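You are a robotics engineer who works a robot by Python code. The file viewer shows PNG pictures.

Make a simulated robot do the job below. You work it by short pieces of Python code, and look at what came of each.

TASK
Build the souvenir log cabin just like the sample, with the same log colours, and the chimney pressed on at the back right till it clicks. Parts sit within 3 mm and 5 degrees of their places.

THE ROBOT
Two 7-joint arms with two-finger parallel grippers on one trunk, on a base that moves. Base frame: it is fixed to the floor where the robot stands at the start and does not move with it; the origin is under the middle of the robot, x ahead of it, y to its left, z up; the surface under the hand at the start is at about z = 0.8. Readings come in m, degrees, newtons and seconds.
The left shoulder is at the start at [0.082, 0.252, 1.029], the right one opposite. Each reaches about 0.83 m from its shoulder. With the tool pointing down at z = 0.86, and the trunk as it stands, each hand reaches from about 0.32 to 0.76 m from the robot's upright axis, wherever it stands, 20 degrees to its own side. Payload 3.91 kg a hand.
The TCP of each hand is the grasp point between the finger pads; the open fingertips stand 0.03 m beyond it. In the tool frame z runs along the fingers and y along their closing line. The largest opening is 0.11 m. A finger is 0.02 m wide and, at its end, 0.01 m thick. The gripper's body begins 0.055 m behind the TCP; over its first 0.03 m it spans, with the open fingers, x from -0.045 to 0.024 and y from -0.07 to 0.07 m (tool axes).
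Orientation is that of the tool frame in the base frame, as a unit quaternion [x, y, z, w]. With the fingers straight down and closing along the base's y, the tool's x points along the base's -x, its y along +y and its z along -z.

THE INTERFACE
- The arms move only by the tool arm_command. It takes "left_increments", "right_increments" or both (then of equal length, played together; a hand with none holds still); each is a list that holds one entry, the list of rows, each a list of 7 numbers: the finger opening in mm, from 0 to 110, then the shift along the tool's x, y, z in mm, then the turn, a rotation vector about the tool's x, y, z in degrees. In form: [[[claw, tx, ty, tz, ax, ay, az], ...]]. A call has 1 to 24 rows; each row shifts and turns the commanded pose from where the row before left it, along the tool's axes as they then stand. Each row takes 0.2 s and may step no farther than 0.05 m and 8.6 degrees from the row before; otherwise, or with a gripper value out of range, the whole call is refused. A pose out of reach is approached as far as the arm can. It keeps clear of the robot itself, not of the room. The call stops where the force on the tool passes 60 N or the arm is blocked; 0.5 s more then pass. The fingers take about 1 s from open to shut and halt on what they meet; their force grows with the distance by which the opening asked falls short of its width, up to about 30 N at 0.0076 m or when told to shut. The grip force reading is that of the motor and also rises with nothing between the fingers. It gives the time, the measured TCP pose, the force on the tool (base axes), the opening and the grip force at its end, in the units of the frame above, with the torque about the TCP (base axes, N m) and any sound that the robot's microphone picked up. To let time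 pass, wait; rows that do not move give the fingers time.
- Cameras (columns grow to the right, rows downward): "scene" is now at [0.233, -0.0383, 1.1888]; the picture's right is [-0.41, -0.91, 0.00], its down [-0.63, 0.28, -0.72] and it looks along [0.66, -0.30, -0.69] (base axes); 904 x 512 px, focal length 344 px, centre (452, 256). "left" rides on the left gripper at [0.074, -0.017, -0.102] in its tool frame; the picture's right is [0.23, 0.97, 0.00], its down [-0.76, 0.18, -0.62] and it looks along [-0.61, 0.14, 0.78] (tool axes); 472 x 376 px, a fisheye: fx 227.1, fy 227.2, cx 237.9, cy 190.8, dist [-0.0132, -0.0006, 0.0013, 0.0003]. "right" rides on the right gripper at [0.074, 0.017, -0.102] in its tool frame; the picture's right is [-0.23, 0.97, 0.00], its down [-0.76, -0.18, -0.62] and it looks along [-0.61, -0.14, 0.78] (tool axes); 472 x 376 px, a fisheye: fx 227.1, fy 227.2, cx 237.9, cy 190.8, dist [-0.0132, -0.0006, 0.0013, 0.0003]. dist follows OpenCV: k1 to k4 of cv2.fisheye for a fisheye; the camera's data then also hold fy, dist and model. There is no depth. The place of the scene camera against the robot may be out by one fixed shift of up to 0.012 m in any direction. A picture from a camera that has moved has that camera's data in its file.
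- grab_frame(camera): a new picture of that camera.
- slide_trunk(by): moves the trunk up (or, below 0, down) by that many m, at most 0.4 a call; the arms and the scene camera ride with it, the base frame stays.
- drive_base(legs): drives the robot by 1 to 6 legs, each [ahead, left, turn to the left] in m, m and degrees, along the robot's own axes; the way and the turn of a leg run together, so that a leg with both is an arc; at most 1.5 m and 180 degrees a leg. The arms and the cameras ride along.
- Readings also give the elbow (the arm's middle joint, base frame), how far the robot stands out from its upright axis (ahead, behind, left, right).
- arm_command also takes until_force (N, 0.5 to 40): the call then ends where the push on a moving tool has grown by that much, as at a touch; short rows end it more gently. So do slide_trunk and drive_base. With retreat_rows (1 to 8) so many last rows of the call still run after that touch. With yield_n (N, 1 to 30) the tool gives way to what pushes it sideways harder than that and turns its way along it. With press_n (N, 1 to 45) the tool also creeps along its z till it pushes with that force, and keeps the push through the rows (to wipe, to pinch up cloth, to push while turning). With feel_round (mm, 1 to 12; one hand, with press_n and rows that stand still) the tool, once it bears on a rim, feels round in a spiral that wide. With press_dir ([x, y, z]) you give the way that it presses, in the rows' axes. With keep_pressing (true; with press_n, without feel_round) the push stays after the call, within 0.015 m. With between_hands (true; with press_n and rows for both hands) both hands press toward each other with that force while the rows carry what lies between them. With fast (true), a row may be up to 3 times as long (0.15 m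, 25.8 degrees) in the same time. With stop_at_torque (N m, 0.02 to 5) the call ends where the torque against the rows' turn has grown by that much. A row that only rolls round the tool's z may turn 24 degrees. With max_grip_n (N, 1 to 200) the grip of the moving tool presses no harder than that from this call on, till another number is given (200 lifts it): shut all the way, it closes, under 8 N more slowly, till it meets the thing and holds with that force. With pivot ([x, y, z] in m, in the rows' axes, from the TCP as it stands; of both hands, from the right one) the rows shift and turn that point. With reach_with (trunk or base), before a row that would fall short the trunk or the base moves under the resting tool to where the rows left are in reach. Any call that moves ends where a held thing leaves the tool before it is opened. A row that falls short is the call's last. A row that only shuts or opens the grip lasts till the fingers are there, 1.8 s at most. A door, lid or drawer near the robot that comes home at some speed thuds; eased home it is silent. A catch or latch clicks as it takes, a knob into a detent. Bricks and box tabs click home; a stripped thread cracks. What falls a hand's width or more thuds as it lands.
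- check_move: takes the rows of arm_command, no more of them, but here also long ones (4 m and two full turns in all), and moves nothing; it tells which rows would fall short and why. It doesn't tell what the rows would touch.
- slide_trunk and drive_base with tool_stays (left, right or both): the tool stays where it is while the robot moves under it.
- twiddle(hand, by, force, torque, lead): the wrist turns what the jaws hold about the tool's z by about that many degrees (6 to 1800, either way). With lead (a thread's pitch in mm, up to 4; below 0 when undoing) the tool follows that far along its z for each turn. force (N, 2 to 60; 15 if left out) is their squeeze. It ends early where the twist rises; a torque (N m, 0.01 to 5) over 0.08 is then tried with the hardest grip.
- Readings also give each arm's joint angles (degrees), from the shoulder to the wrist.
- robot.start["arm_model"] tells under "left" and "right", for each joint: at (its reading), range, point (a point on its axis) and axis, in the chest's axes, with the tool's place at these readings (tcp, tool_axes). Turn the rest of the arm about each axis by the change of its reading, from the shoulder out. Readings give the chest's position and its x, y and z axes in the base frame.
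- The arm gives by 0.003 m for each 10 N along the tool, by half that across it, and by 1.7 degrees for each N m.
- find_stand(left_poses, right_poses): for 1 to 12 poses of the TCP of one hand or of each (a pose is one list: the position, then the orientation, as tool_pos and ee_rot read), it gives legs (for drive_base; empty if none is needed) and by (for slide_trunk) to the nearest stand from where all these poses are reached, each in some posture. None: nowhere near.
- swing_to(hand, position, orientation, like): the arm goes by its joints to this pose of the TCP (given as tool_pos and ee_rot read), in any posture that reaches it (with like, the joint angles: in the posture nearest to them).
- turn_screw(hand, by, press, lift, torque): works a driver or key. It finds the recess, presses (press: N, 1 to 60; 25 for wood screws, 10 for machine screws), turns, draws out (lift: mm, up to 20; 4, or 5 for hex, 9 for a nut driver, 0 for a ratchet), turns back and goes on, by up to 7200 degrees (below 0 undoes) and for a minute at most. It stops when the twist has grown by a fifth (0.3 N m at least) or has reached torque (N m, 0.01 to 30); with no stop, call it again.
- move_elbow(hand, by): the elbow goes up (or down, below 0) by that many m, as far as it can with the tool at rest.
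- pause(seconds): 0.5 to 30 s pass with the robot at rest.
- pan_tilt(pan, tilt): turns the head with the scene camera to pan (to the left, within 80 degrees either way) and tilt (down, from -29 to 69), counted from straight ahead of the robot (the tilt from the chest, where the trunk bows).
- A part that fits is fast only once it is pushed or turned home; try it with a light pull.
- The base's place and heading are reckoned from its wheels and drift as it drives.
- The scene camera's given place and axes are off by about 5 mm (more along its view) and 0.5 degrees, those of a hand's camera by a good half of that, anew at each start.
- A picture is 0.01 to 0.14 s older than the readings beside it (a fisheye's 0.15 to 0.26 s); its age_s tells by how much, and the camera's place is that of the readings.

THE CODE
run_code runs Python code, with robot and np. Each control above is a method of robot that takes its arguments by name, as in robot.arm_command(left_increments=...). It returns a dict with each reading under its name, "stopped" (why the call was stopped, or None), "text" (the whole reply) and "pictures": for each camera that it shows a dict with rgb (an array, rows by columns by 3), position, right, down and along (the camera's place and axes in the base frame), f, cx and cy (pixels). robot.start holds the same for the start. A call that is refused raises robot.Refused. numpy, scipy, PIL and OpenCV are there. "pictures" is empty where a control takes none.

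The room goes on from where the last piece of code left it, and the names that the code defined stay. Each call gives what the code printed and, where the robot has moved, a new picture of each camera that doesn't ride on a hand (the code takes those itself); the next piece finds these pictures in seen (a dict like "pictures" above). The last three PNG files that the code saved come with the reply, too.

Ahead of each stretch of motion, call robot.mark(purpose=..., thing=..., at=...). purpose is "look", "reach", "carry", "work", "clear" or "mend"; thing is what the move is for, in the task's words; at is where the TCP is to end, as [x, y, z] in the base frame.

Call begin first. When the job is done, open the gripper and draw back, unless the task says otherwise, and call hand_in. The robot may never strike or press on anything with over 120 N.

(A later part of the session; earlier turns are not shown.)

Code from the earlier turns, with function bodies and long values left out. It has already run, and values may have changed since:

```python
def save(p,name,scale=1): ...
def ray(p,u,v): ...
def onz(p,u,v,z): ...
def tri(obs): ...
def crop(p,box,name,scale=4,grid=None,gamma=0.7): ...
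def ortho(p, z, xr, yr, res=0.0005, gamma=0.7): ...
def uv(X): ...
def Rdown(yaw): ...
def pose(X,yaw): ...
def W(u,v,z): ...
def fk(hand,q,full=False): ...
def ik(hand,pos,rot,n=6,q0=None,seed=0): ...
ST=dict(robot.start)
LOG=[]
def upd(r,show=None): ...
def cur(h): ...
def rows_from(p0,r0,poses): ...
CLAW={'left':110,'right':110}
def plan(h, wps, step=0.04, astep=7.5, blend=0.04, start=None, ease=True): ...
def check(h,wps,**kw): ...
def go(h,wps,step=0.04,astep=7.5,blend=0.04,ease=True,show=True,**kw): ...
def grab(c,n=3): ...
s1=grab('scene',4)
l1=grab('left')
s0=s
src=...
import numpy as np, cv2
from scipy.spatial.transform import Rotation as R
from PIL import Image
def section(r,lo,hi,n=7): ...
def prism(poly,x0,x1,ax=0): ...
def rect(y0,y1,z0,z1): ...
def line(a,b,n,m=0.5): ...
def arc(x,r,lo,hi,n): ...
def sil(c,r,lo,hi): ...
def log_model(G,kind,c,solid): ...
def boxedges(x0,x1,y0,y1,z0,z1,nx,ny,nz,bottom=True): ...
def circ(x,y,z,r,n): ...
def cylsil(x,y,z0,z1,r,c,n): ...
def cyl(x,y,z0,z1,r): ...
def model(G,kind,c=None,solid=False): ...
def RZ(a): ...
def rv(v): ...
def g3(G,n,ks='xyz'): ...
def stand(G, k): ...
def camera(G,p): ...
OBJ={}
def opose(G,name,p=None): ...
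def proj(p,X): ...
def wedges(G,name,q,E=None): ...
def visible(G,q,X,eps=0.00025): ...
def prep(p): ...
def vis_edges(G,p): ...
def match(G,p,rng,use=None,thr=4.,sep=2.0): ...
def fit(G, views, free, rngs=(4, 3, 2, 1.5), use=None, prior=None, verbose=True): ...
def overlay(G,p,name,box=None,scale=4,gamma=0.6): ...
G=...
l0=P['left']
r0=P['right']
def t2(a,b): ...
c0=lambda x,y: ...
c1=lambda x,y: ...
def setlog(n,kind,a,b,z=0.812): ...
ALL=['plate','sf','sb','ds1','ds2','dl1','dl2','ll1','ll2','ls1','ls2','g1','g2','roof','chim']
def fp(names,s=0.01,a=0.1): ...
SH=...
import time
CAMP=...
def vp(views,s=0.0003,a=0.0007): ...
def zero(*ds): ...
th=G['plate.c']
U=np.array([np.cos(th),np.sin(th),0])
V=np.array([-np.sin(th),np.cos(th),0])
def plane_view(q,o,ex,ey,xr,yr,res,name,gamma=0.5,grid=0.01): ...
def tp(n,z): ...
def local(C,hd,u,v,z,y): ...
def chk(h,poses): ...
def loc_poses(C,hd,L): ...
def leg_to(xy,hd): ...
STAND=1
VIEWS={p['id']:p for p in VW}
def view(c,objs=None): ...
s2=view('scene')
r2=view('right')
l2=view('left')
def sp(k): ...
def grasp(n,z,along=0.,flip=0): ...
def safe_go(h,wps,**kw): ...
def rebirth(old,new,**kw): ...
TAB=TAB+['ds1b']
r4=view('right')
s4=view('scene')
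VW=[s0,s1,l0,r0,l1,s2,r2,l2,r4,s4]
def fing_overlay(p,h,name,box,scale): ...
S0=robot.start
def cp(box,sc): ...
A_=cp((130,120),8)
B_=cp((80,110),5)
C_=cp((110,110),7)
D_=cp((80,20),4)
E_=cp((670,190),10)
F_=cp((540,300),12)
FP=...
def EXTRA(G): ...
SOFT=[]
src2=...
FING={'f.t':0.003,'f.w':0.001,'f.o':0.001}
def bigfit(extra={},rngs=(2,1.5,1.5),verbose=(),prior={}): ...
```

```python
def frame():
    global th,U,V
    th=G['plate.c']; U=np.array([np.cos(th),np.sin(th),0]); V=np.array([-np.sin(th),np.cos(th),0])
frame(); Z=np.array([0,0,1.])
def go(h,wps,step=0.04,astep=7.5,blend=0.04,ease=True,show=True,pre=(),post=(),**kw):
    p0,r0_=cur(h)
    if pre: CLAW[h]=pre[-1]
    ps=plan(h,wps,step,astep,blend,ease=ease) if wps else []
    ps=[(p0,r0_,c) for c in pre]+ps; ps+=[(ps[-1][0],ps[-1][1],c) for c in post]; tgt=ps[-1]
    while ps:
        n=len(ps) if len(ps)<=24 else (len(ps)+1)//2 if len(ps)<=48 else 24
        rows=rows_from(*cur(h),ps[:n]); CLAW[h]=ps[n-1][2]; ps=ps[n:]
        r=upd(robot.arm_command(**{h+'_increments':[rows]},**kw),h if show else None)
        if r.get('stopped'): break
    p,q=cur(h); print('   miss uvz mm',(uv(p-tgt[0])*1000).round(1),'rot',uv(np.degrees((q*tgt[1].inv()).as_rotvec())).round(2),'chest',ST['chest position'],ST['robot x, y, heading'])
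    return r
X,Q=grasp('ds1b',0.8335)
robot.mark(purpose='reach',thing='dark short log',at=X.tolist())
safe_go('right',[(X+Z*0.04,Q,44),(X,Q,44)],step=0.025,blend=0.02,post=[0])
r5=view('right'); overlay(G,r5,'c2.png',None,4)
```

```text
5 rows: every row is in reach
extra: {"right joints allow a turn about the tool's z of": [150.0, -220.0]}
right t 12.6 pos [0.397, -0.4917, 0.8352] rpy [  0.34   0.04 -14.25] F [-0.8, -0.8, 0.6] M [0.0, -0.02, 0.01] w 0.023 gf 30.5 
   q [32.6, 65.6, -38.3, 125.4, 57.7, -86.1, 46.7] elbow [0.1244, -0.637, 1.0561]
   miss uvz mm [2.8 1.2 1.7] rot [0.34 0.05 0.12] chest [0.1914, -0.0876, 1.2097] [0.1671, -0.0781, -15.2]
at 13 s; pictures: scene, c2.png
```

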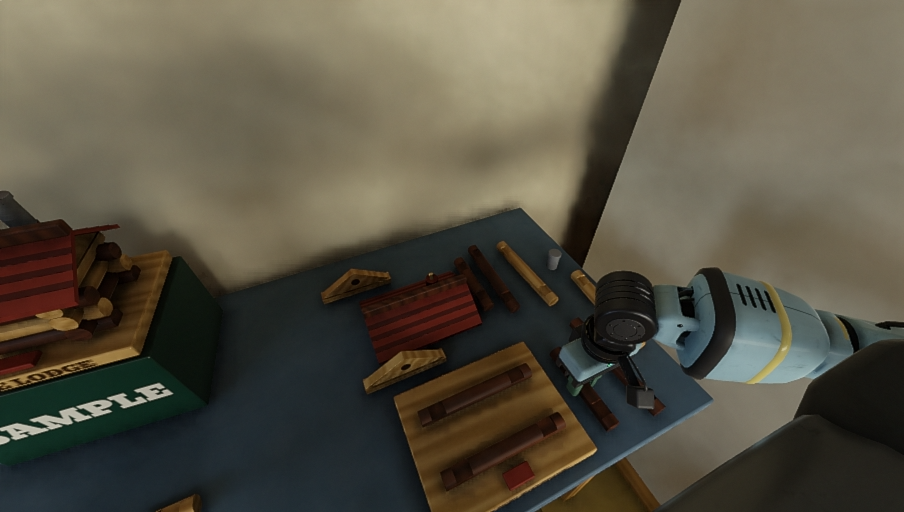

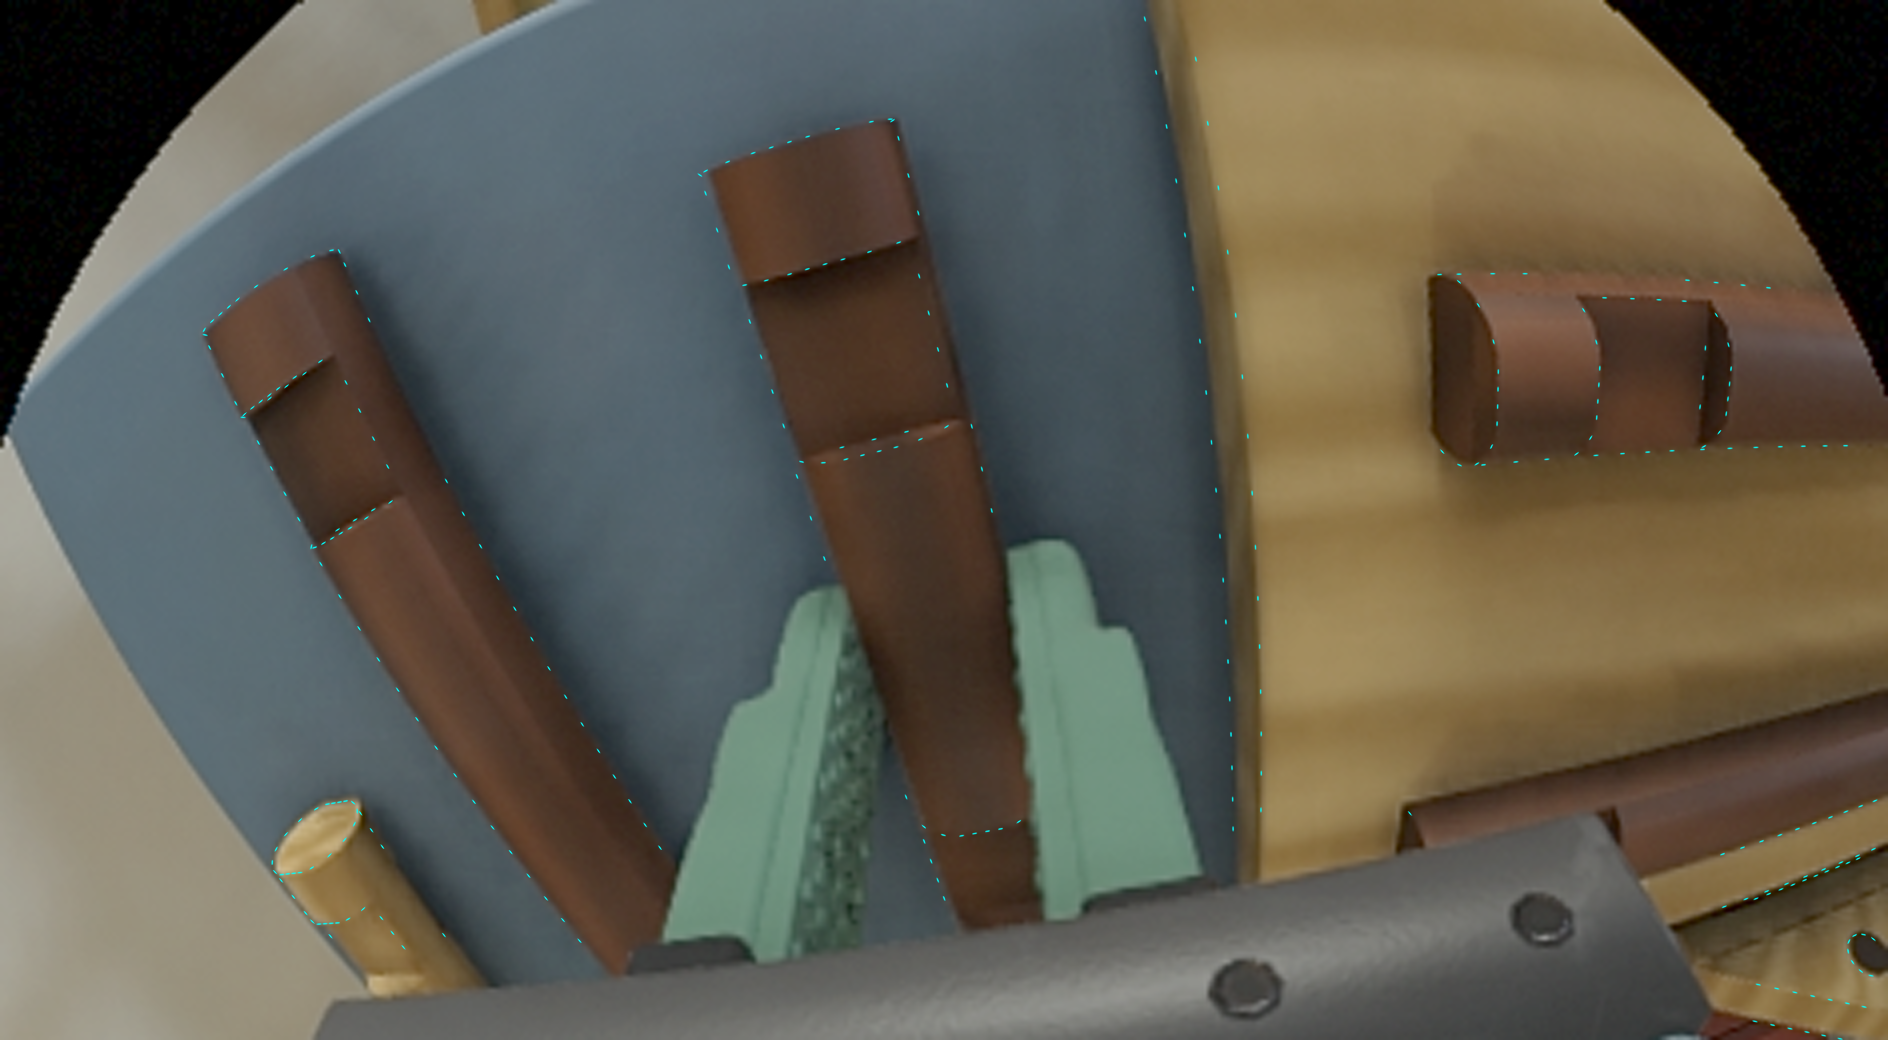

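```python
HELD={}
def hold(n,h,p):
    M,t=opose(G,n); Ms,ts=stand(G,p['st']); tp_,tr=p['tools'][h]; T=Ms@tr.as_matrix(); tp_=Ms@tp_+ts; k='h'+n
    OBJ[k]=dict(kind=OBJ[n]['kind'],par='tool',hand=h); tl=T.T@(t-tp_); Ml=np.diag([1.,-1,-1])@T.T@M
    c=np.round(np.arctan2(Ml[1,0],Ml[0,0])/np.pi)*np.pi if OBJ[n]['kind']!='chim' else 0.
    a=R.from_matrix(RZ(-np.arctan2(Ml[1,0],Ml[0,0]))@Ml).as_rotvec()
    G.update({k+'.x':tl[0],k+'.y':0.,k+'.z':tl[2],k+'.c':c,k+'.a':a[0],k+'.b':a[1]}); print('expected in hand',tl*1000,np.degrees(a))
    ALL[ALL.index(n)]=k; p['objs']=list(ALL); HELD[h]=k; return k
def hp(k): return {k+'.x':0.003,k+'.y':0.0005,k+'.z':0.0005,k+'.c':0.005,k+'.a':0.02,k+'.b':0.005}
k=hold('ds1b','right',r5)
G2=dict(G); fit(G2,[r5,r4],{**hp(k),**vp([r5,r4]),**fp(['dl1','plate','ds1b']),**{q:0.002 for q in('r','hf','hn','w','Ls','Ll','zs')}},rngs=(3,2,1.5,1),use=[k,'dl1','sf','sb','ds1b'])
overlay(G2,r5,'c2.png',(160,20,460,140),6); crop(r5,(340,55,460,130),'c.png',14,10,0.5)
```

```text
expected in hand [ 2.7722 -1.2292 19.7234] [-0.3411 -0.0433 -0.0001]
med|e| {'r_10': (0.22, 179), 'r_8': (0.19, 211)}
hds1b.x 2.73(0.18); hds1b.y -0.27(0.21); hds1b.z 19.76(0.42); hds1b.c 180.03(0.18); hds1b.a -0.32(1.12); hds1b.b -0.05(0.27); r_10.x 0.02(0.24); r_10.y 0.05(0.24); r_10.z -0.01(0.22); r_10.a 0.00(0.04); r_10.b -0.00(0.04); r_10.c -0.01(0.04); r_8.x 0.16(0.24); r_8.y -0.22(0.24); r_8.z -0.05(0.23); r_8.a -0.07(0.04); r_8.b 0.01(0.04); r_8.c 0.01(0.04); dl1.x 385.51(0.28); dl1.y -570.51(0.31); dl1.c -11.32(0.15); plate.x 449.23(0.38); plate.y -329.04(0.34); plate.c -15.03(0.14); ds1b.x 394.18(0.31); ds1b.y -491.61(0.33); ds1b.c -14.40(0.39); r 12.34(0.07); hf 11.59(0.22); hn 5.66(0.25); w 24.81(0.18); Ls 145.67(0.46); Ll 195.19(0.39); zs 7.19(0.41)
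at 13 s; pictures: c2.png, c.png
```

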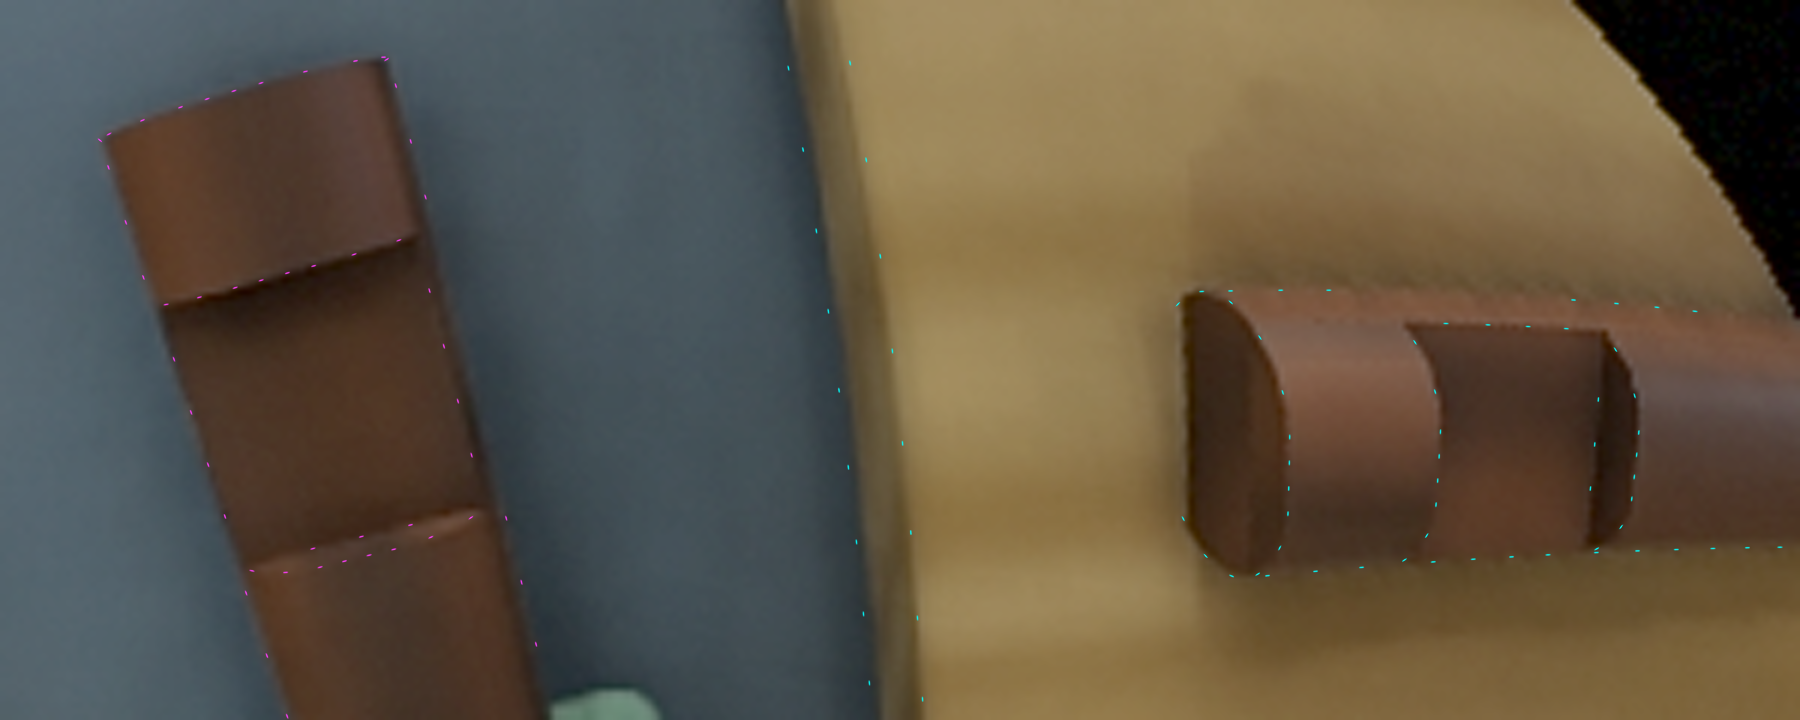

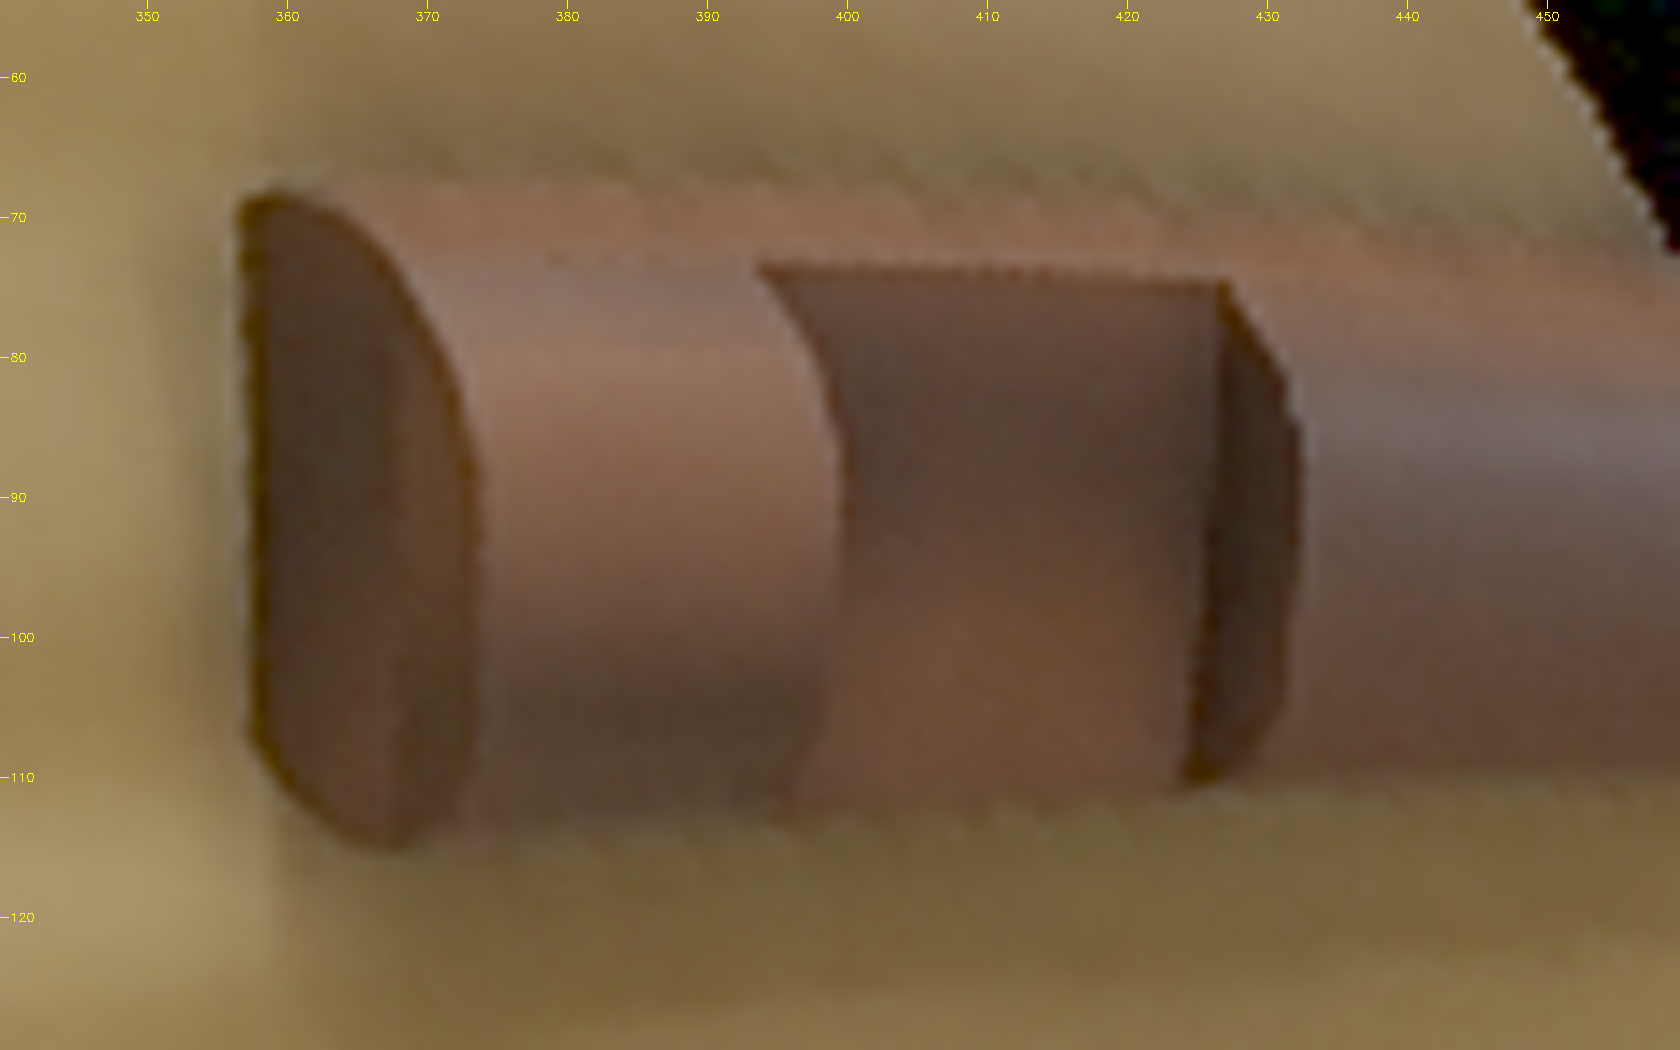

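```python
for q in 'xyzabc': G[k+'.'+q]=G2[k+'.'+q]
G['step']=0.0115
def mkslot(n,kind,lev,s_):
    if kind=='long': OBJ[n]=dict(kind=kind,par='plate',at=lambda G:((s_*G['as'],0,G['zs']+lev*G['step']),np.pi/2))
    else: OBJ[n]=dict(kind=kind,par='plate',at=lambda G:((0,s_*G['al'],G['zs']+lev*G['step']),0.))
for n,a in {'R1':('short',1,-1),'L1':('short',1,1),'F2':('long',2,-1),'B2':('long',2,1),'R3':('short',3,-1),'L3':('short',3,1),'F4':('long',4,-1),'B4':('long',4,1),'R5':('gable',5,-1),'L5':('gable',5,1)}.items(): mkslot(n,*a)
def place_pose(slot,h,flip=None,G_=None,roll=False):
    G_=G_ or G; k=HELD[h]; M,t=opose(G_,slot); Ms,ts=stand(G_,STAND); M=Ms.T@M; t=Ms.T@(t-ts)
    Ml=RZ(G_[k+'.c'])@rv([G_[k+'.a'] if roll else 0.,G_[k+'.b'],0]); n=np.round(G_[k+'.c']/np.pi)+(1 if flip else 0)
    T=M@RZ(np.pi*n)@Ml.T@np.diag([1.,-1,-1])
    return t-T@g3(G_,k),R.from_matrix(T)
X,Q=place_pose('R1','right'); print(X,uv(X))
p0,q0_=cur('right')
robot.mark(purpose='carry',thing='dark short log',at=X.tolist())
safe_go('right',[(p0*[1,1,0]+Z*(X[2]+0.04),q0_,0),(X+Z*0.04,Q,0),(X+Z*0.018,Q,0)],step=0.025,blend=0.025,post=[0])
r6=view('right'); overlay(G,r6,'c2.png',None,4)
```

```text
[ 0.4286 -0.396   0.8633] [ 0.5168 -0.271   0.8633]
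29 rows: every row is in reach
extra: {"right joints allow a turn about the tool's z of": [210.0, -140.0]}
right t 16.0 pos [0.4112, -0.4471, 0.9026] rpy [-0.09  0.07 71.86] F [1.0, -0.2, -0.7] M [0.0, 0.02, -0.01] w 0.023 gf 29.9 
   q [48.9, 62.9, -45.7, 133.4, 64.5, -97.1, -28.3] elbow [0.1671, -0.6416, 1.0687]
extra: {"right joints allow a turn about the tool's z of": [300.0, -60.0]}
right t 19.1 pos [0.4288, -0.3967, 0.8803] rpy [ -0.31  -0.27 165.18] F [0.3, -0.2, 0.6] M [-0.03, 0.0, 0.02] w 0.023 gf 30.5 
   q [58.9, 55.1, -61.0, 131.1, 61.1, -96.0, -113.2] elbow [0.2205, -0.6244, 1.0558]
   miss uvz mm [ 0.4 -0.6 -1. ] rot [0.31 0.32 0.28] chest [0.1915, -0.0877, 1.2097] [0.1671, -0.0781, -15.2]
at 19 s; pictures: scene, c2.png
```

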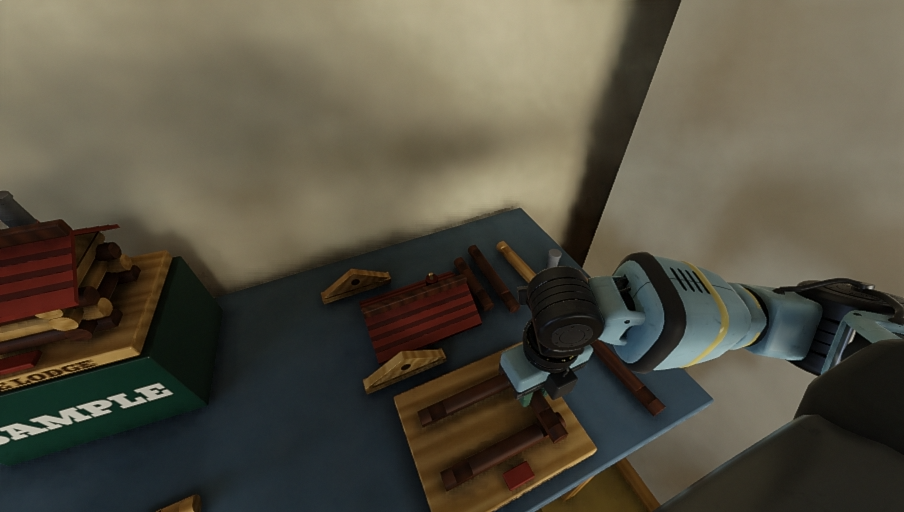

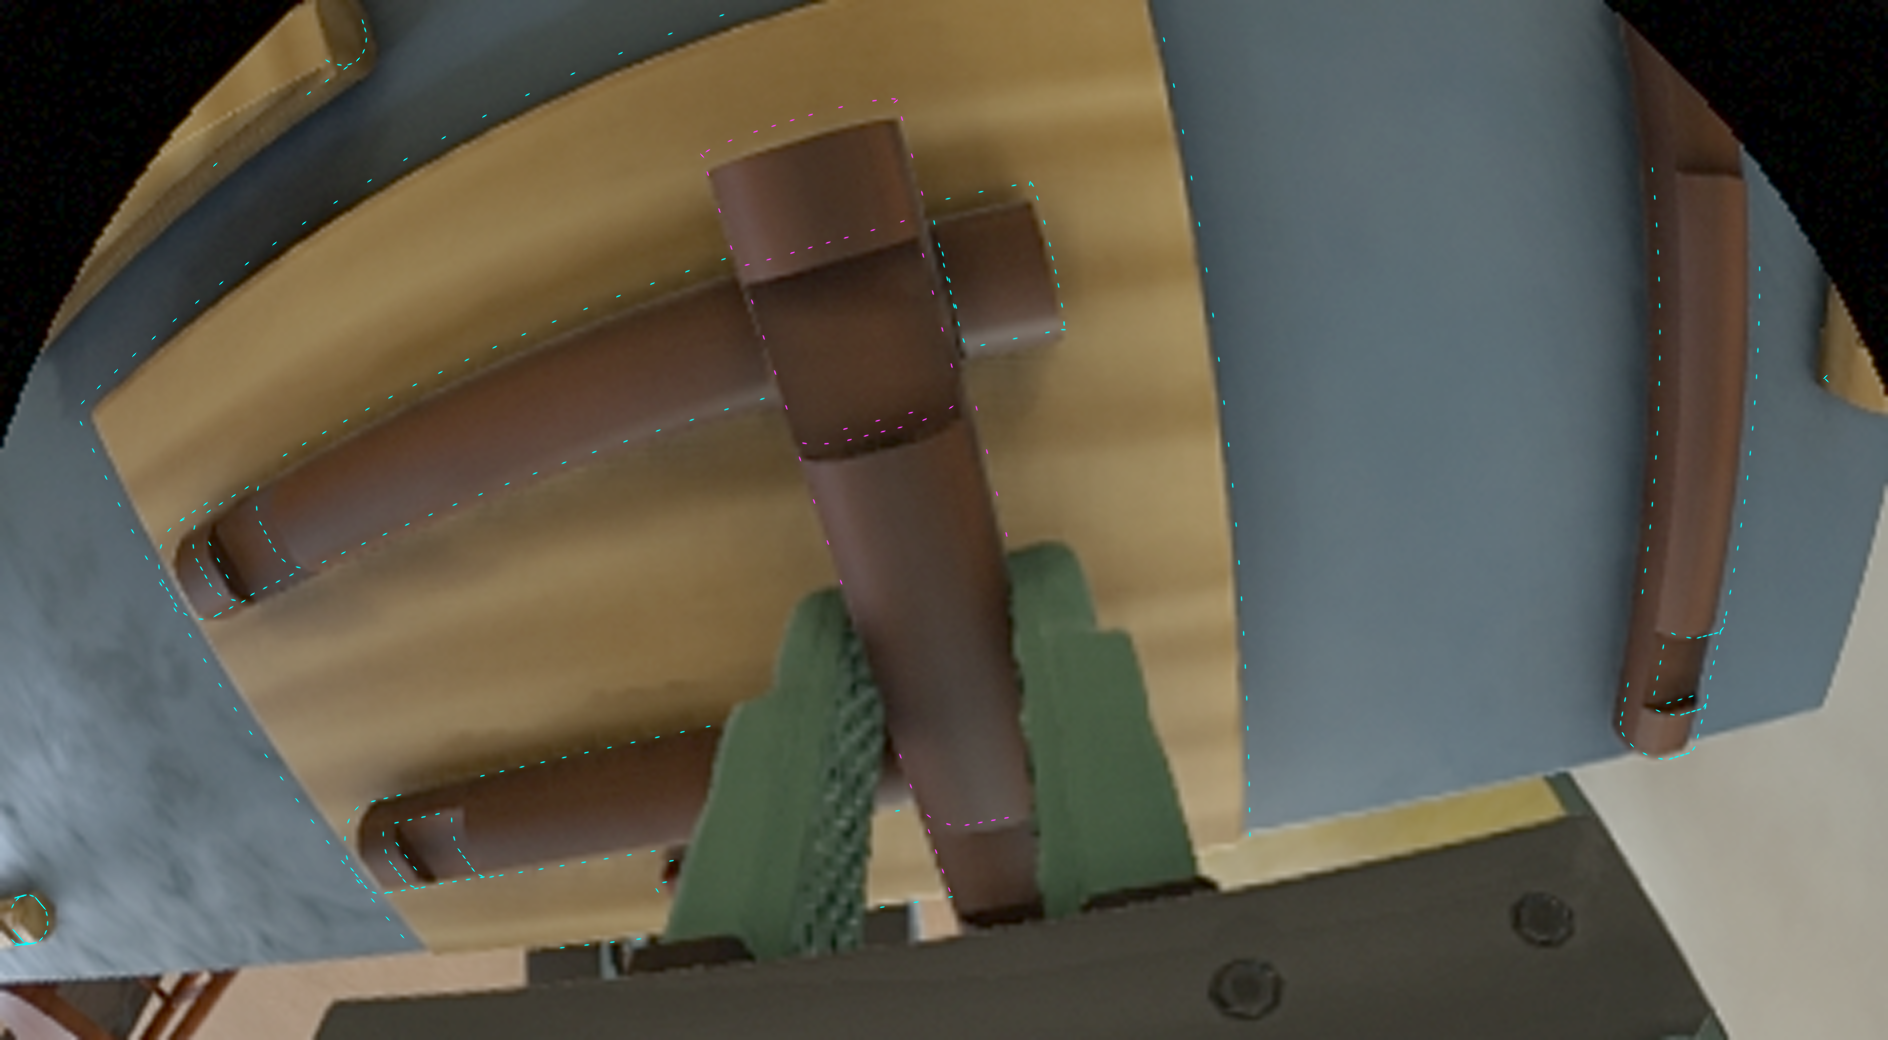

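```python
for p in VIEWS.values():
    if p['cam']!='scene':
        tp_,tr=p['tools'][p['cam']]; A=np.array([p['right'],p['down'],p['along']]).T
        print(p['id'],(tr.inv().apply(p['position']-tp_)*1000).round(2),(tr.inv()*R.from_matrix(A)).as_euler('xyz',degrees=True).round(3),p['age_s'])
```

```text
l0 [  72.4  -17.8 -102.4] [-38.525  -0.125  76.867] 0.229
r0 [  74.89   18.29 -103.09] [-38.457   0.165 103.229] 0.181
l1 [  72.95  -17.76 -103.17] [-38.649  -0.002  76.816] 0.237
r_2 [  74.4    16.18 -101.56] [-38.593   0.033 103.004] 0.175
l_3 [  74.4   -16.39 -102.67] [-38.627  -0.074  76.898] 0.223
r_4 [  74.76   16.8  -102.6 ] [-38.583   0.092 103.231] 0.175
r_6 [  74.76   16.8  -102.6 ] [-38.583   0.092 103.231] 0.175
r_8 [  74.76   16.8  -102.6 ] [-38.613   0.126 103.232] 0.186
r_10 [  74.79   16.09 -102.05] [-38.538   0.168 103.118] 0.18
r_11 [  72.     16.17 -101.83] [-38.449  -0.022 103.211] 0.175
at 19 s; pictures: none, as the robot has not moved
```

```python
EXT={'right':(np.array([0.0740,0.0167,-0.1022]),R.from_euler('xyz',[-38.53,0.09,103.16],degrees=True)),'left':(np.array([0.0733,-0.0173,-0.1027]),R.from_euler('xyz',[-38.6,-0.07,76.86],degrees=True))}
def tool_of(p,h):
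    A=R.from_matrix(np.array([p['right'],p['down'],p['along']]).T); tr=A*EXT[h][1].inv(); return np.array(p['position'])-tr.apply(EXT[h][0]),tr
for grp in ((s0,l0,r0),(s1,l1),(s2,r2,l2),(r4,s4),(r5,),(r6,)):
    for p in grp:
        if p['cam']!='scene':
            for o in grp: o['tools']=dict(o['tools']); o['tools'][p['cam']]=tool_of(p,p['cam'])
_cur={}
def cur(h):
    key=(h,len(LOG))
    if key not in _cur: _cur[key]=tool_of(robot.grab_frame(camera=h)['pictures'][h],h)
    return _cur[key][0].copy(),_cur[key][1]
s6=view('scene'); s6['block']=[[(495,345),(522,330),(525,265),(904,200),(904,512),(660,512),(760,420),(700,380),(620,378),(590,362),(580,400),(515,400)]]
VW=[s0,s1,l0,r0,l1,s2,r2,l2,r4,s4,r5,r6,s6]
def vp(views,s=0.0007,a=0.001):
    d={}
    for p in views:
        for q in 'xyz': d[p['id']+'.'+q]=s
        for q in 'abc': d[p['id']+'.'+q]=a
    return d
t=time.time()
bigfit(extra=hp(k),rngs=(5,4,3,2,1.5,1.5),verbose=[k,'st0']+[p['id'] for p in VW]+SH); print(time.time()-t,EXTRA(G).round(1))
overlay(G,r6,'c2.png',None,4); overlay(G,s6,'c.png',(380,320,640,512),6)
```

```text
med|e| {'s0': (0.22, 1672), 's1': (0.22, 1819), 'l0': (0.27, 1008), 'r0': (0.27, 1147), 'l1': (0.22, 126), 's_1': (0.21, 1621), 'r_2': (0.26, 1196), 'l_3': (0.24, 217), 'r_8': (0.23, 468), 's_9': (0.2, 1406), 'r_10': (0.27, 309), 'r_11': (0.23, 405), 's_12': (0.23, 1163), 'marks': (0.12, 43)}
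plate.x 448.53(0.20); plate.y -328.83(0.16); plate.c -15.03(0.04); zt 803.16(0.65); r 12.40(0.03); hf 11.58(0.10); hn 5.91(0.10); w 24.61(0.09); Ll 195.21(0.20); al 69.71(0.09); Ls 145.40(0.17); as 44.81(0.05); zs 7.02(0.16); ghb 6.78(0.45); gb 71.61(0.80); gH 51.14(0.29); gt 8.31(0.10); gwr 8.45(0.16); gwz 26.18(0.30); pu0 -97.75(0.13); pu1 98.91(0.15); pv 124.32(0.11); pt 21.12(0.21); du0 -89.80(0.25); du1 -71.16(0.25); dv 19.66(0.24); dt 7.92(0.45); rL 104.71(0.17); re 76.69(0.22); rze 8.21(0.46); rza 54.12(0.44); rhb 4.90(0.21); rzb 70.49(0.37); px -44.54(0.45); py -34.69(0.96); pz 53.93(0.94); pr 12.53(0.33); qz 67.56(0.84); cr 10.18(0.20); ch 43.85(0.43); cR 13.02(0.26); scene.x -4.10(3.54); scene.y -3.53(3.55); scene.z 2.75(3.55); shift.x 5.51(3.54); shift.y 1.86(3.54); shift.z 0.66(3.56); scene.a -0.35(0.04); scene.b -0.26(0.05); scene.c 0.40(0.04); left.x -1.61(0.51); right.x 2.17(0.27); left.y -0.79(0.68); right.y 1.86(0.40); left.z 4.46(0.72); right.z 3.88(0.49); left.a 0.08(0.09); right.a -0.13(0.05); left.b 0.06(0.07); right.b -0.13(0.04); left.c 0.29(0.05); right.c 0.01(0.04); s0.x 0.24(0.43); s0.y -0.94(0.44); s0.z 0.80(0.39); s0.a -0.02(0.03); s0.b 0.02(0.04); s0.c -0.02(0.04); s1.x 0.39(0.46); s1.y -0.67(0.48); s1.z 0.01(0.42); s1.a -0.02(0.03); s1.b 0.00(0.04); s1.c -0.02(0.04); l0.x -0.35(0.51); l0.y 0.48(0.51); l0.z 0.39(0.53); l0.a -0.02(0.05); l0.b 0.00(0.05); l0.c 0.00(0.05); r0.x 0.80(0.50); r0.y 0.25(0.46); r0.z -1.03(0.47); r0.a -0.06(0.04); r0.b 0.02(0.05); r0.c 0.02(0.04); l1.x 0.15(0.57); l1.y -0.40(0.54); l1.z 0.08(0.64); l1.a -0.02(0.05); l1.b -0.01(0.05); l1.c -0.01(0.05); s_1.x 0.07(0.44); s_1.y 0.59(0.45); s_1.z -0.26(0.39); s_1.a 0.01(0.04); s_1.b 0.01(0.04); s_1.c 0.01(0.03); r_2.x 0.37(0.30); r_2.y -0.54(0.29); r_2.z -0.73(0.38); r_2.a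 0.18(0.04); r_2.b -0.03(0.04); r_2.c 0.04(0.04); l_3.x 0.69(0.49); l_3.y 0.44(0.51); l_3.z -0.69(0.53); l_3.a 0.04(0.05); l_3.b 0.03(0.05); l_3.c 0.00(0.05); r_8.x 0.65(0.33); r_8.y -0.38(0.29); r_8.z -0.81(0.34); r_8.a -0.06(0.04); r_8.b -0.01(0.05); r_8.c 0.04(0.04); s_9.x -0.05(0.46); s_9.y 0.59(0.46); s_9.z -0.35(0.42); s_9.a 0.02(0.04); s_9.b -0.02(0.04); s_9.c 0.02(0.03); r_10.x 0.62(0.34); r_10.y -0.17(0.33); r_10.z -0.75(0.35); r_10.a -0.03(0.05); r_10.b -0.00(0.05); r_10.c -0.08(0.04); r_11.x 0.12(0.32); r_11.y -0.53(0.33); r_11.z 2.90(0.35); r_11.a 0.06(0.04); r_11.b 0.02(0.05); r_11.c -0.03(0.04); s_12.x -0.09(0.46); s_12.y 0.55(0.47); s_12.z -0.19(0.43); s_12.a 0.02(0.04); s_12.b -0.02(0.04); s_12.c 0.00(0.04); st0.x 0.65(0.43); st0.y 0.18(0.35); st0.c -0.12(0.04); st0.z -0.42(0.27); f.t 27.66(0.66); f.w 9.29(0.07); f.o 0.81(0.08); hds1b.x 3.58(0.25); hds1b.y 0.05(0.25); hds1b.z 19.58(0.47); hds1b.c 179.95(0.13); hds1b.a -0.36(1.09); hds1b.b -0.16(0.24)
29.47898817062378 [-0.3 -0.2  1.   2.1  0.6 -0.6  0.7 -0.3 -0.3 -0.7 -0.1 -0.  -0.2  0.1
 -3.1 -0.4 -0.   0.1 -0.5  1.4 -0.2  0.5 -0.5  0.2  0.3 -1.5  0.   0.6
 -0.3  1.7 -0.5 -0.6  3.1  0.5 -1.  -0.1 -1.1 -0.2 -0.7 -0.2  0.3 -0.4
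 -0.1]
at 19 s; pictures: c2.png, c.png
```

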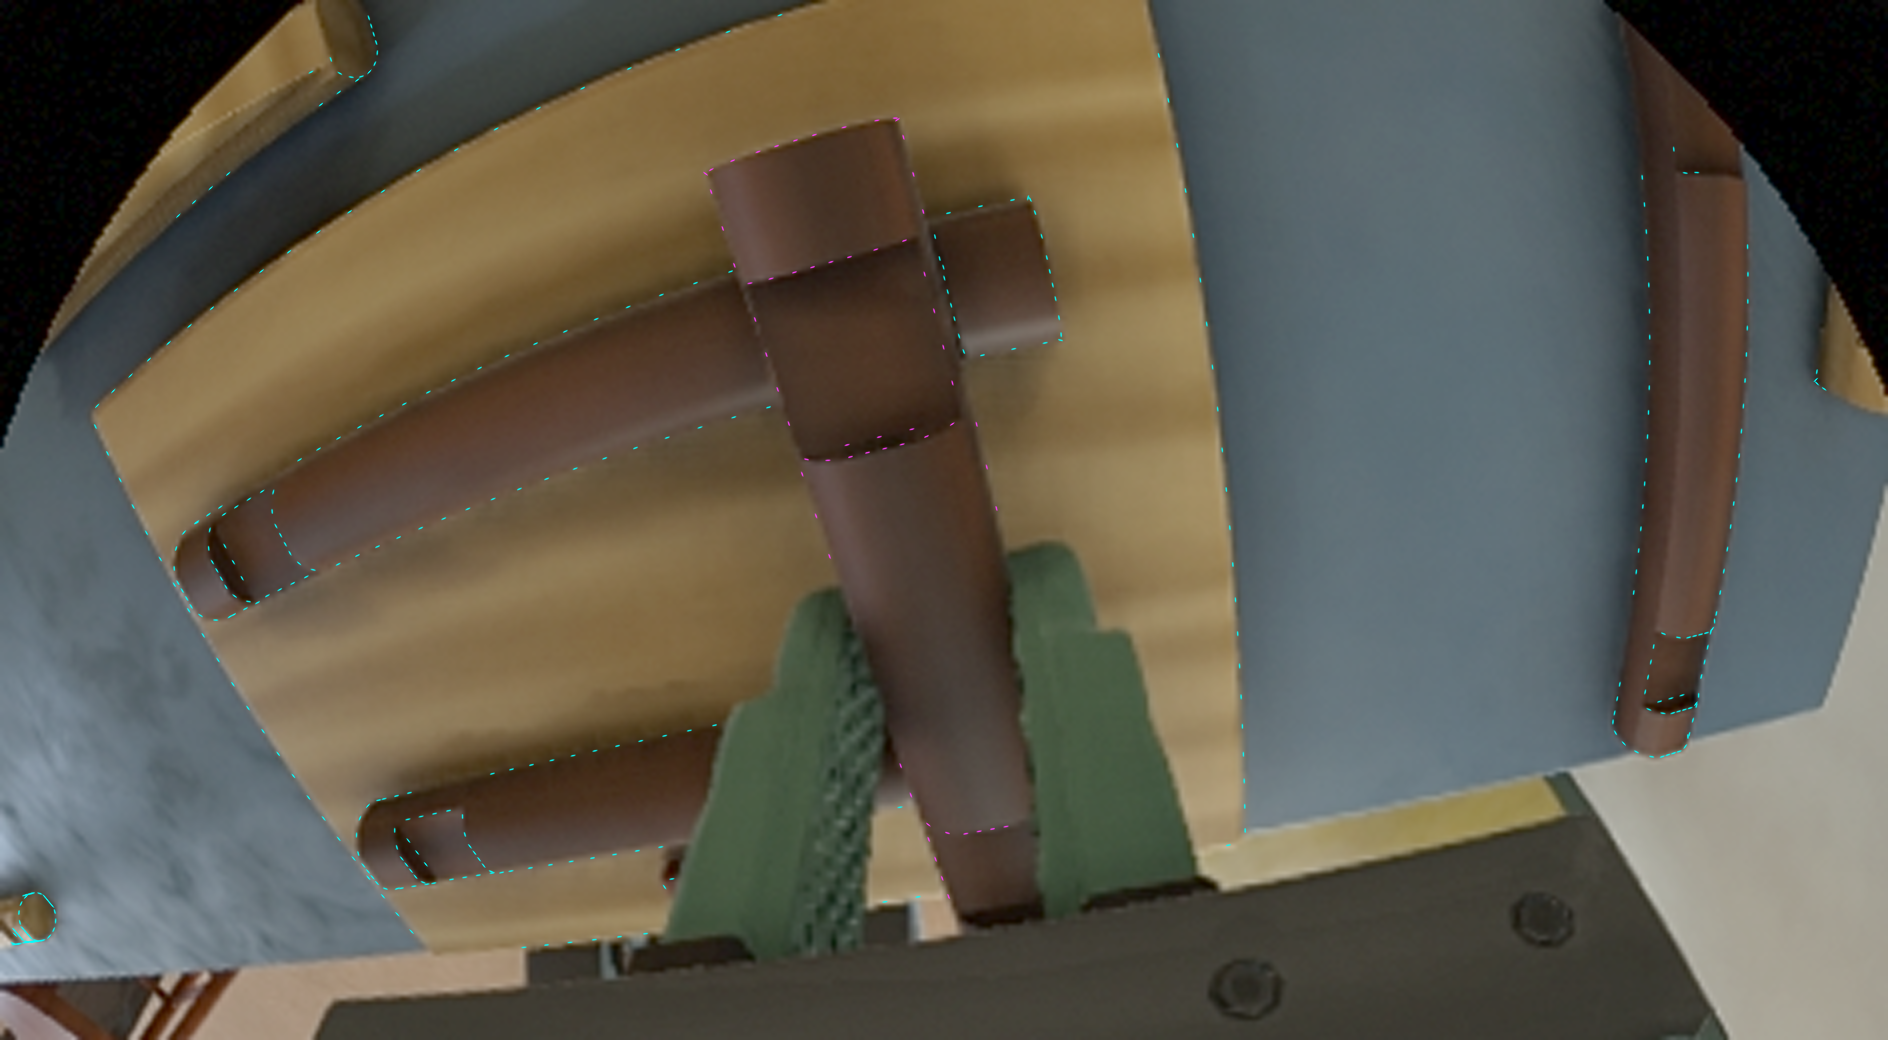

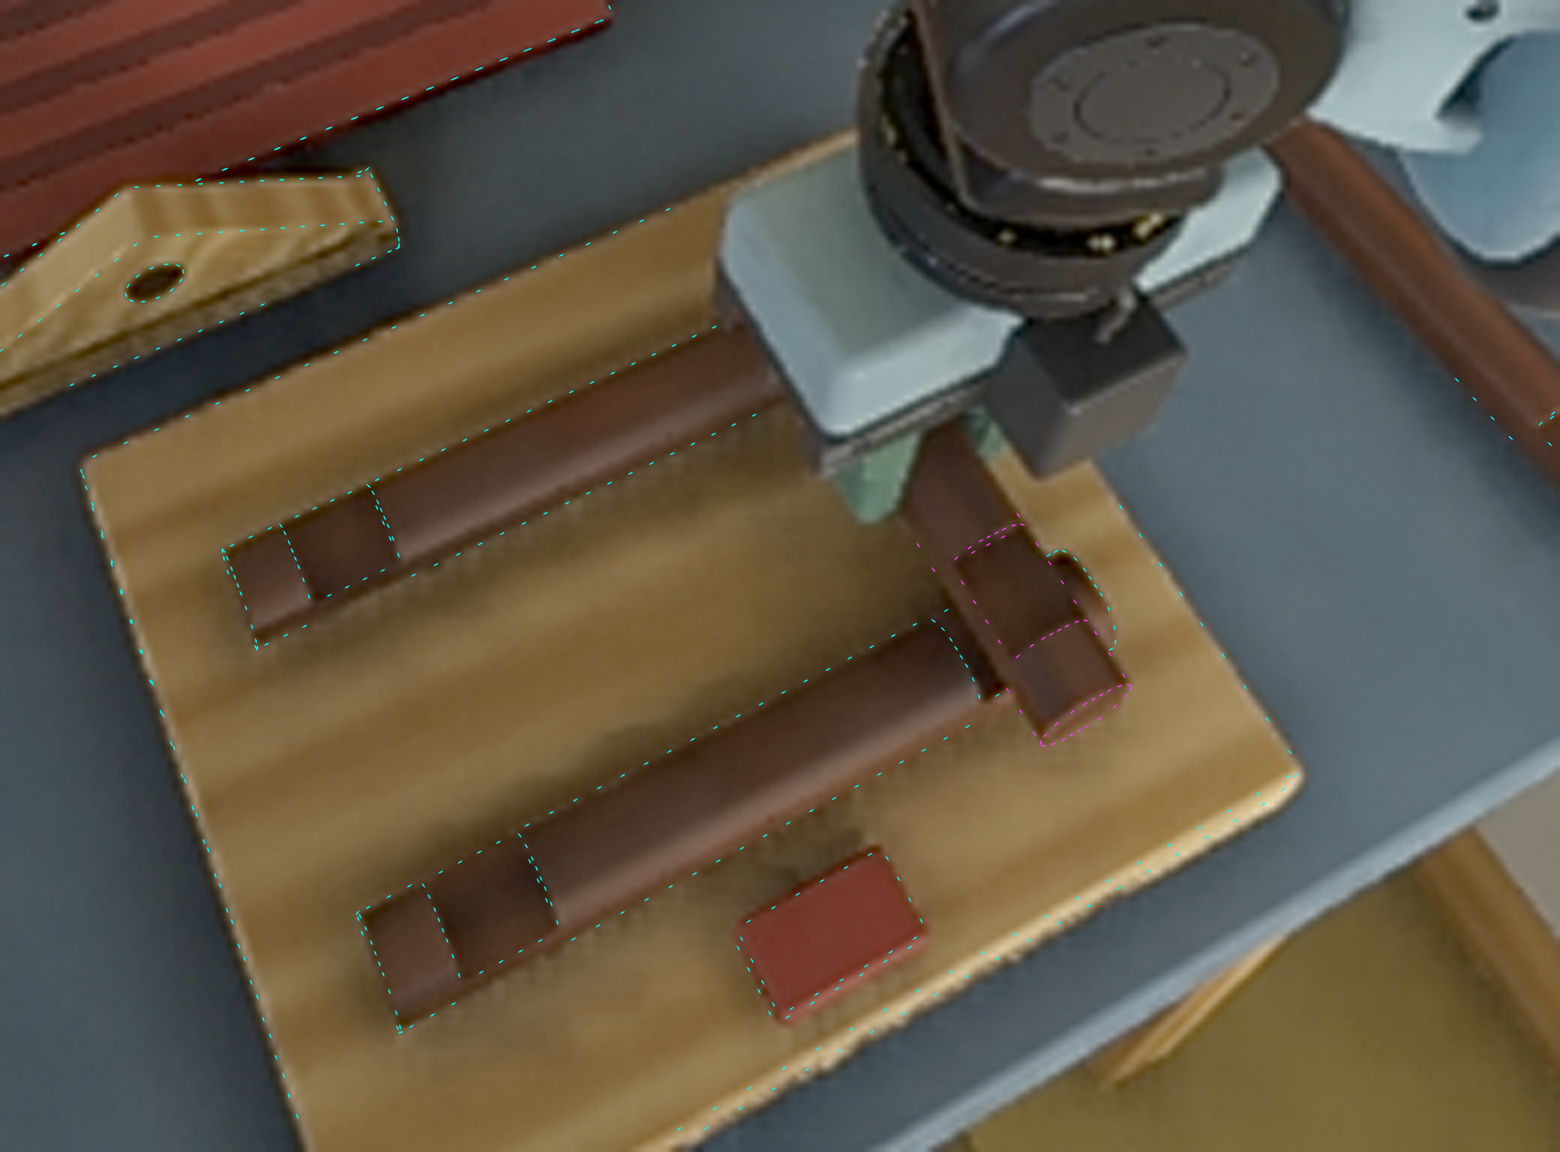

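```python
upd(robot.pause(seconds=0.5),'right')
r7=view('right'); s7=view('scene'); s7['block']=s6['block']; print(r6['tools']['right'][0],r7['tools']['right'][0])
VW=[s0,s1,l0,r0,l1,s2,r2,l2,r4,s4,r5,r7,s7]
bigfit(extra=hp(k),rngs=(3,2,1.5,1.5),verbose=[k,'st0']+[p['id'] for p in VW]+SH)
def delta(slot,h,p,G_=None):
    # where the held part is against its slot, as seen in view p (slot axes of the plate: u,v,z)
    G_=G_ or G; M,t=opose(G_,HELD[h],p); Ms,ts=opose(G_,slot); Mp,_=opose(G_,'plate')
    if (M[:,0]@Ms[:,0])<0: M=M@RZ(np.pi)
    d=Mp.T@(t-ts); a=Mp.T@R.from_matrix(M@Ms.T).as_rotvec(); print(p['id'],'part-slot uvz mm',(d*1000).round(2),'rot uvz deg',np.degrees(a).round(2)); return d,a
delta('R1','right',r7); delta('R1','right',s7)
overlay(G,r7,'c2.png',None,4)
```

```text
extra: {'left_mean force': [0.09, 0.28, -0.24], 'right_mean force': [-0.06, 0.36, -0.46]}
right t 19.6 pos [0.4285, -0.3968, 0.8806] rpy [ -0.31  -0.27 165.05] F [0.8, 0.0, 0.5] M [0.04, -0.01, 0.06] w 0.023 gf 30.4 
   q [58.9, 55.2, -61.0, 131.1, 61.1, -96.0, -113.1] elbow [0.2205, -0.6244, 1.0558]
[ 0.4273 -0.3955  0.8798] [ 0.427  -0.3955  0.8801]
med|e| {'s0': (0.21, 1669), 's1': (0.22, 1818), 'l0': (0.26, 1008), 'r0': (0.27, 1146), 'l1': (0.21, 126), 's_1': (0.2, 1617), 'r_2': (0.26, 1196), 'l_3': (0.24, 216), 'r_8': (0.23, 468), 's_9': (0.2, 1406), 'r_10': (0.28, 308), 'r_13': (0.23, 390), 's_14': (0.22, 1148), 'marks': (0.13, 43)}
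plate.x 448.41(0.20); plate.y -328.81(0.16); plate.c -15.04(0.04); zt 803.91(0.65); r 12.40(0.03); hf 11.57(0.10); hn 5.92(0.10); w 24.60(0.09); Ll 195.07(0.20); al 69.68(0.09); Ls 145.30(0.17); as 44.78(0.05); zs 7.11(0.16); ghb 6.79(0.45); gb 71.54(0.81); gH 51.12(0.29); gt 8.30(0.10); gwr 8.43(0.16); gwz 26.16(0.30); pu0 -97.53(0.13); pu1 98.94(0.15); pv 124.28(0.11); pt 21.05(0.21); du0 -89.66(0.26); du1 -71.06(0.27); dv 19.71(0.25); dt 7.86(0.51); rL 104.61(0.17); re 76.61(0.22); rze 8.28(0.46); rza 54.14(0.44); rhb 4.89(0.21); rzb 70.51(0.37); px -44.53(0.45); py -34.80(0.96); pz 53.83(0.94); pr 12.51(0.33); qz 67.45(0.84); cr 10.18(0.20); ch 43.82(0.43); cR 12.95(0.26); scene.x -4.06(3.54); scene.y -3.71(3.55); scene.z 2.62(3.55); shift.x 5.54(3.54); shift.y 1.82(3.54); shift.z 0.88(3.56); scene.a -0.36(0.04); scene.b -0.26(0.05); scene.c 0.40(0.04); left.x -1.56(0.51); right.x 2.17(0.27); left.y -0.49(0.68); right.y 1.75(0.40); left.z 4.12(0.72); right.z 3.94(0.50); left.a 0.10(0.09); right.a -0.12(0.05); left.b 0.07(0.07); right.b -0.09(0.04); left.c 0.29(0.05); right.c 0.00(0.04); s0.x 0.15(0.43); s0.y -0.88(0.44); s0.z 0.79(0.39); s0.a -0.03(0.03); s0.b 0.02(0.04); s0.c -0.02(0.04); s1.x 0.40(0.46); s1.y -0.63(0.48); s1.z -0.08(0.42); s1.a -0.02(0.03); s1.b 0.00(0.04); s1.c -0.02(0.04); l0.x -0.35(0.51); l0.y 0.52(0.51); l0.z 0.40(0.53); l0.a -0.02(0.05); l0.b -0.00(0.05); l0.c 0.00(0.05); r0.x 0.80(0.50); r0.y 0.25(0.46); r0.z -0.76(0.47); r0.a -0.06(0.04); r0.b 0.01(0.05); r0.c 0.02(0.04); l1.x 0.11(0.57); l1.y -0.38(0.54); l1.z 0.05(0.64); l1.a -0.02(0.05); l1.b -0.01(0.05); l1.c -0.01(0.05); s_1.x 0.12(0.44); s_1.y 0.52(0.45); s_1.z -0.28(0.39); s_1.a 0.01(0.04); s_1.b 0.00(0.04); s_1.c 0.01(0.03); r_2.x 0.35(0.29); r_2.y -0.60(0.29); r_2.z -0.20(0.38); r_2.a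 0.18(0.04); r_2.b -0.04(0.04); r_2.c 0.03(0.04); l_3.x 0.74(0.49); l_3.y 0.39(0.51); l_3.z -0.64(0.53); l_3.a 0.03(0.05); l_3.b 0.03(0.05); l_3.c 0.00(0.05); r_8.x 0.59(0.33); r_8.y -0.39(0.29); r_8.z -0.12(0.34); r_8.a -0.06(0.04); r_8.b -0.01(0.05); r_8.c 0.02(0.04); s_9.x 0.01(0.46); s_9.y 0.52(0.46); s_9.z -0.36(0.42); s_9.a 0.01(0.04); s_9.b -0.02(0.04); s_9.c 0.02(0.03); r_10.x 0.60(0.33); r_10.y -0.15(0.33); r_10.z 0.01(0.35); r_10.a -0.03(0.05); r_10.b -0.00(0.05); r_10.c -0.09(0.04); r_13.x 0.09(0.31); r_13.y -0.14(0.33); r_13.z 0.55(0.35); r_13.a 0.05(0.04); r_13.b -0.01(0.05); r_13.c 0.02(0.04); s_14.x -0.14(0.46); s_14.y 0.57(0.47); s_14.z -0.06(0.43); s_14.a 0.03(0.04); s_14.b -0.02(0.04); s_14.c 0.00(0.04); st0.x 0.77(0.42); st0.y -0.03(0.35); st0.c -0.13(0.04); st0.z -0.27(0.27); f.t 27.30(0.66); f.w 9.30(0.07); f.o 0.82(0.08); hds1b.x 3.65(0.24); hds1b.y 0.18(0.26); hds1b.z 19.45(0.47); hds1b.c 179.94(0.13); hds1b.a -0.40(1.09); hds1b.b -0.24(0.24)
r_13 part-slot uvz mm [ 0.35 -0.39 17.66] rot uvz deg [0.85 0.4  0.06]
s_14 part-slot uvz mm [ 0.24 -0.35 17.09] rot uvz deg [0.8  0.4  0.04]
at 20 s; pictures: scene, c2.png
```

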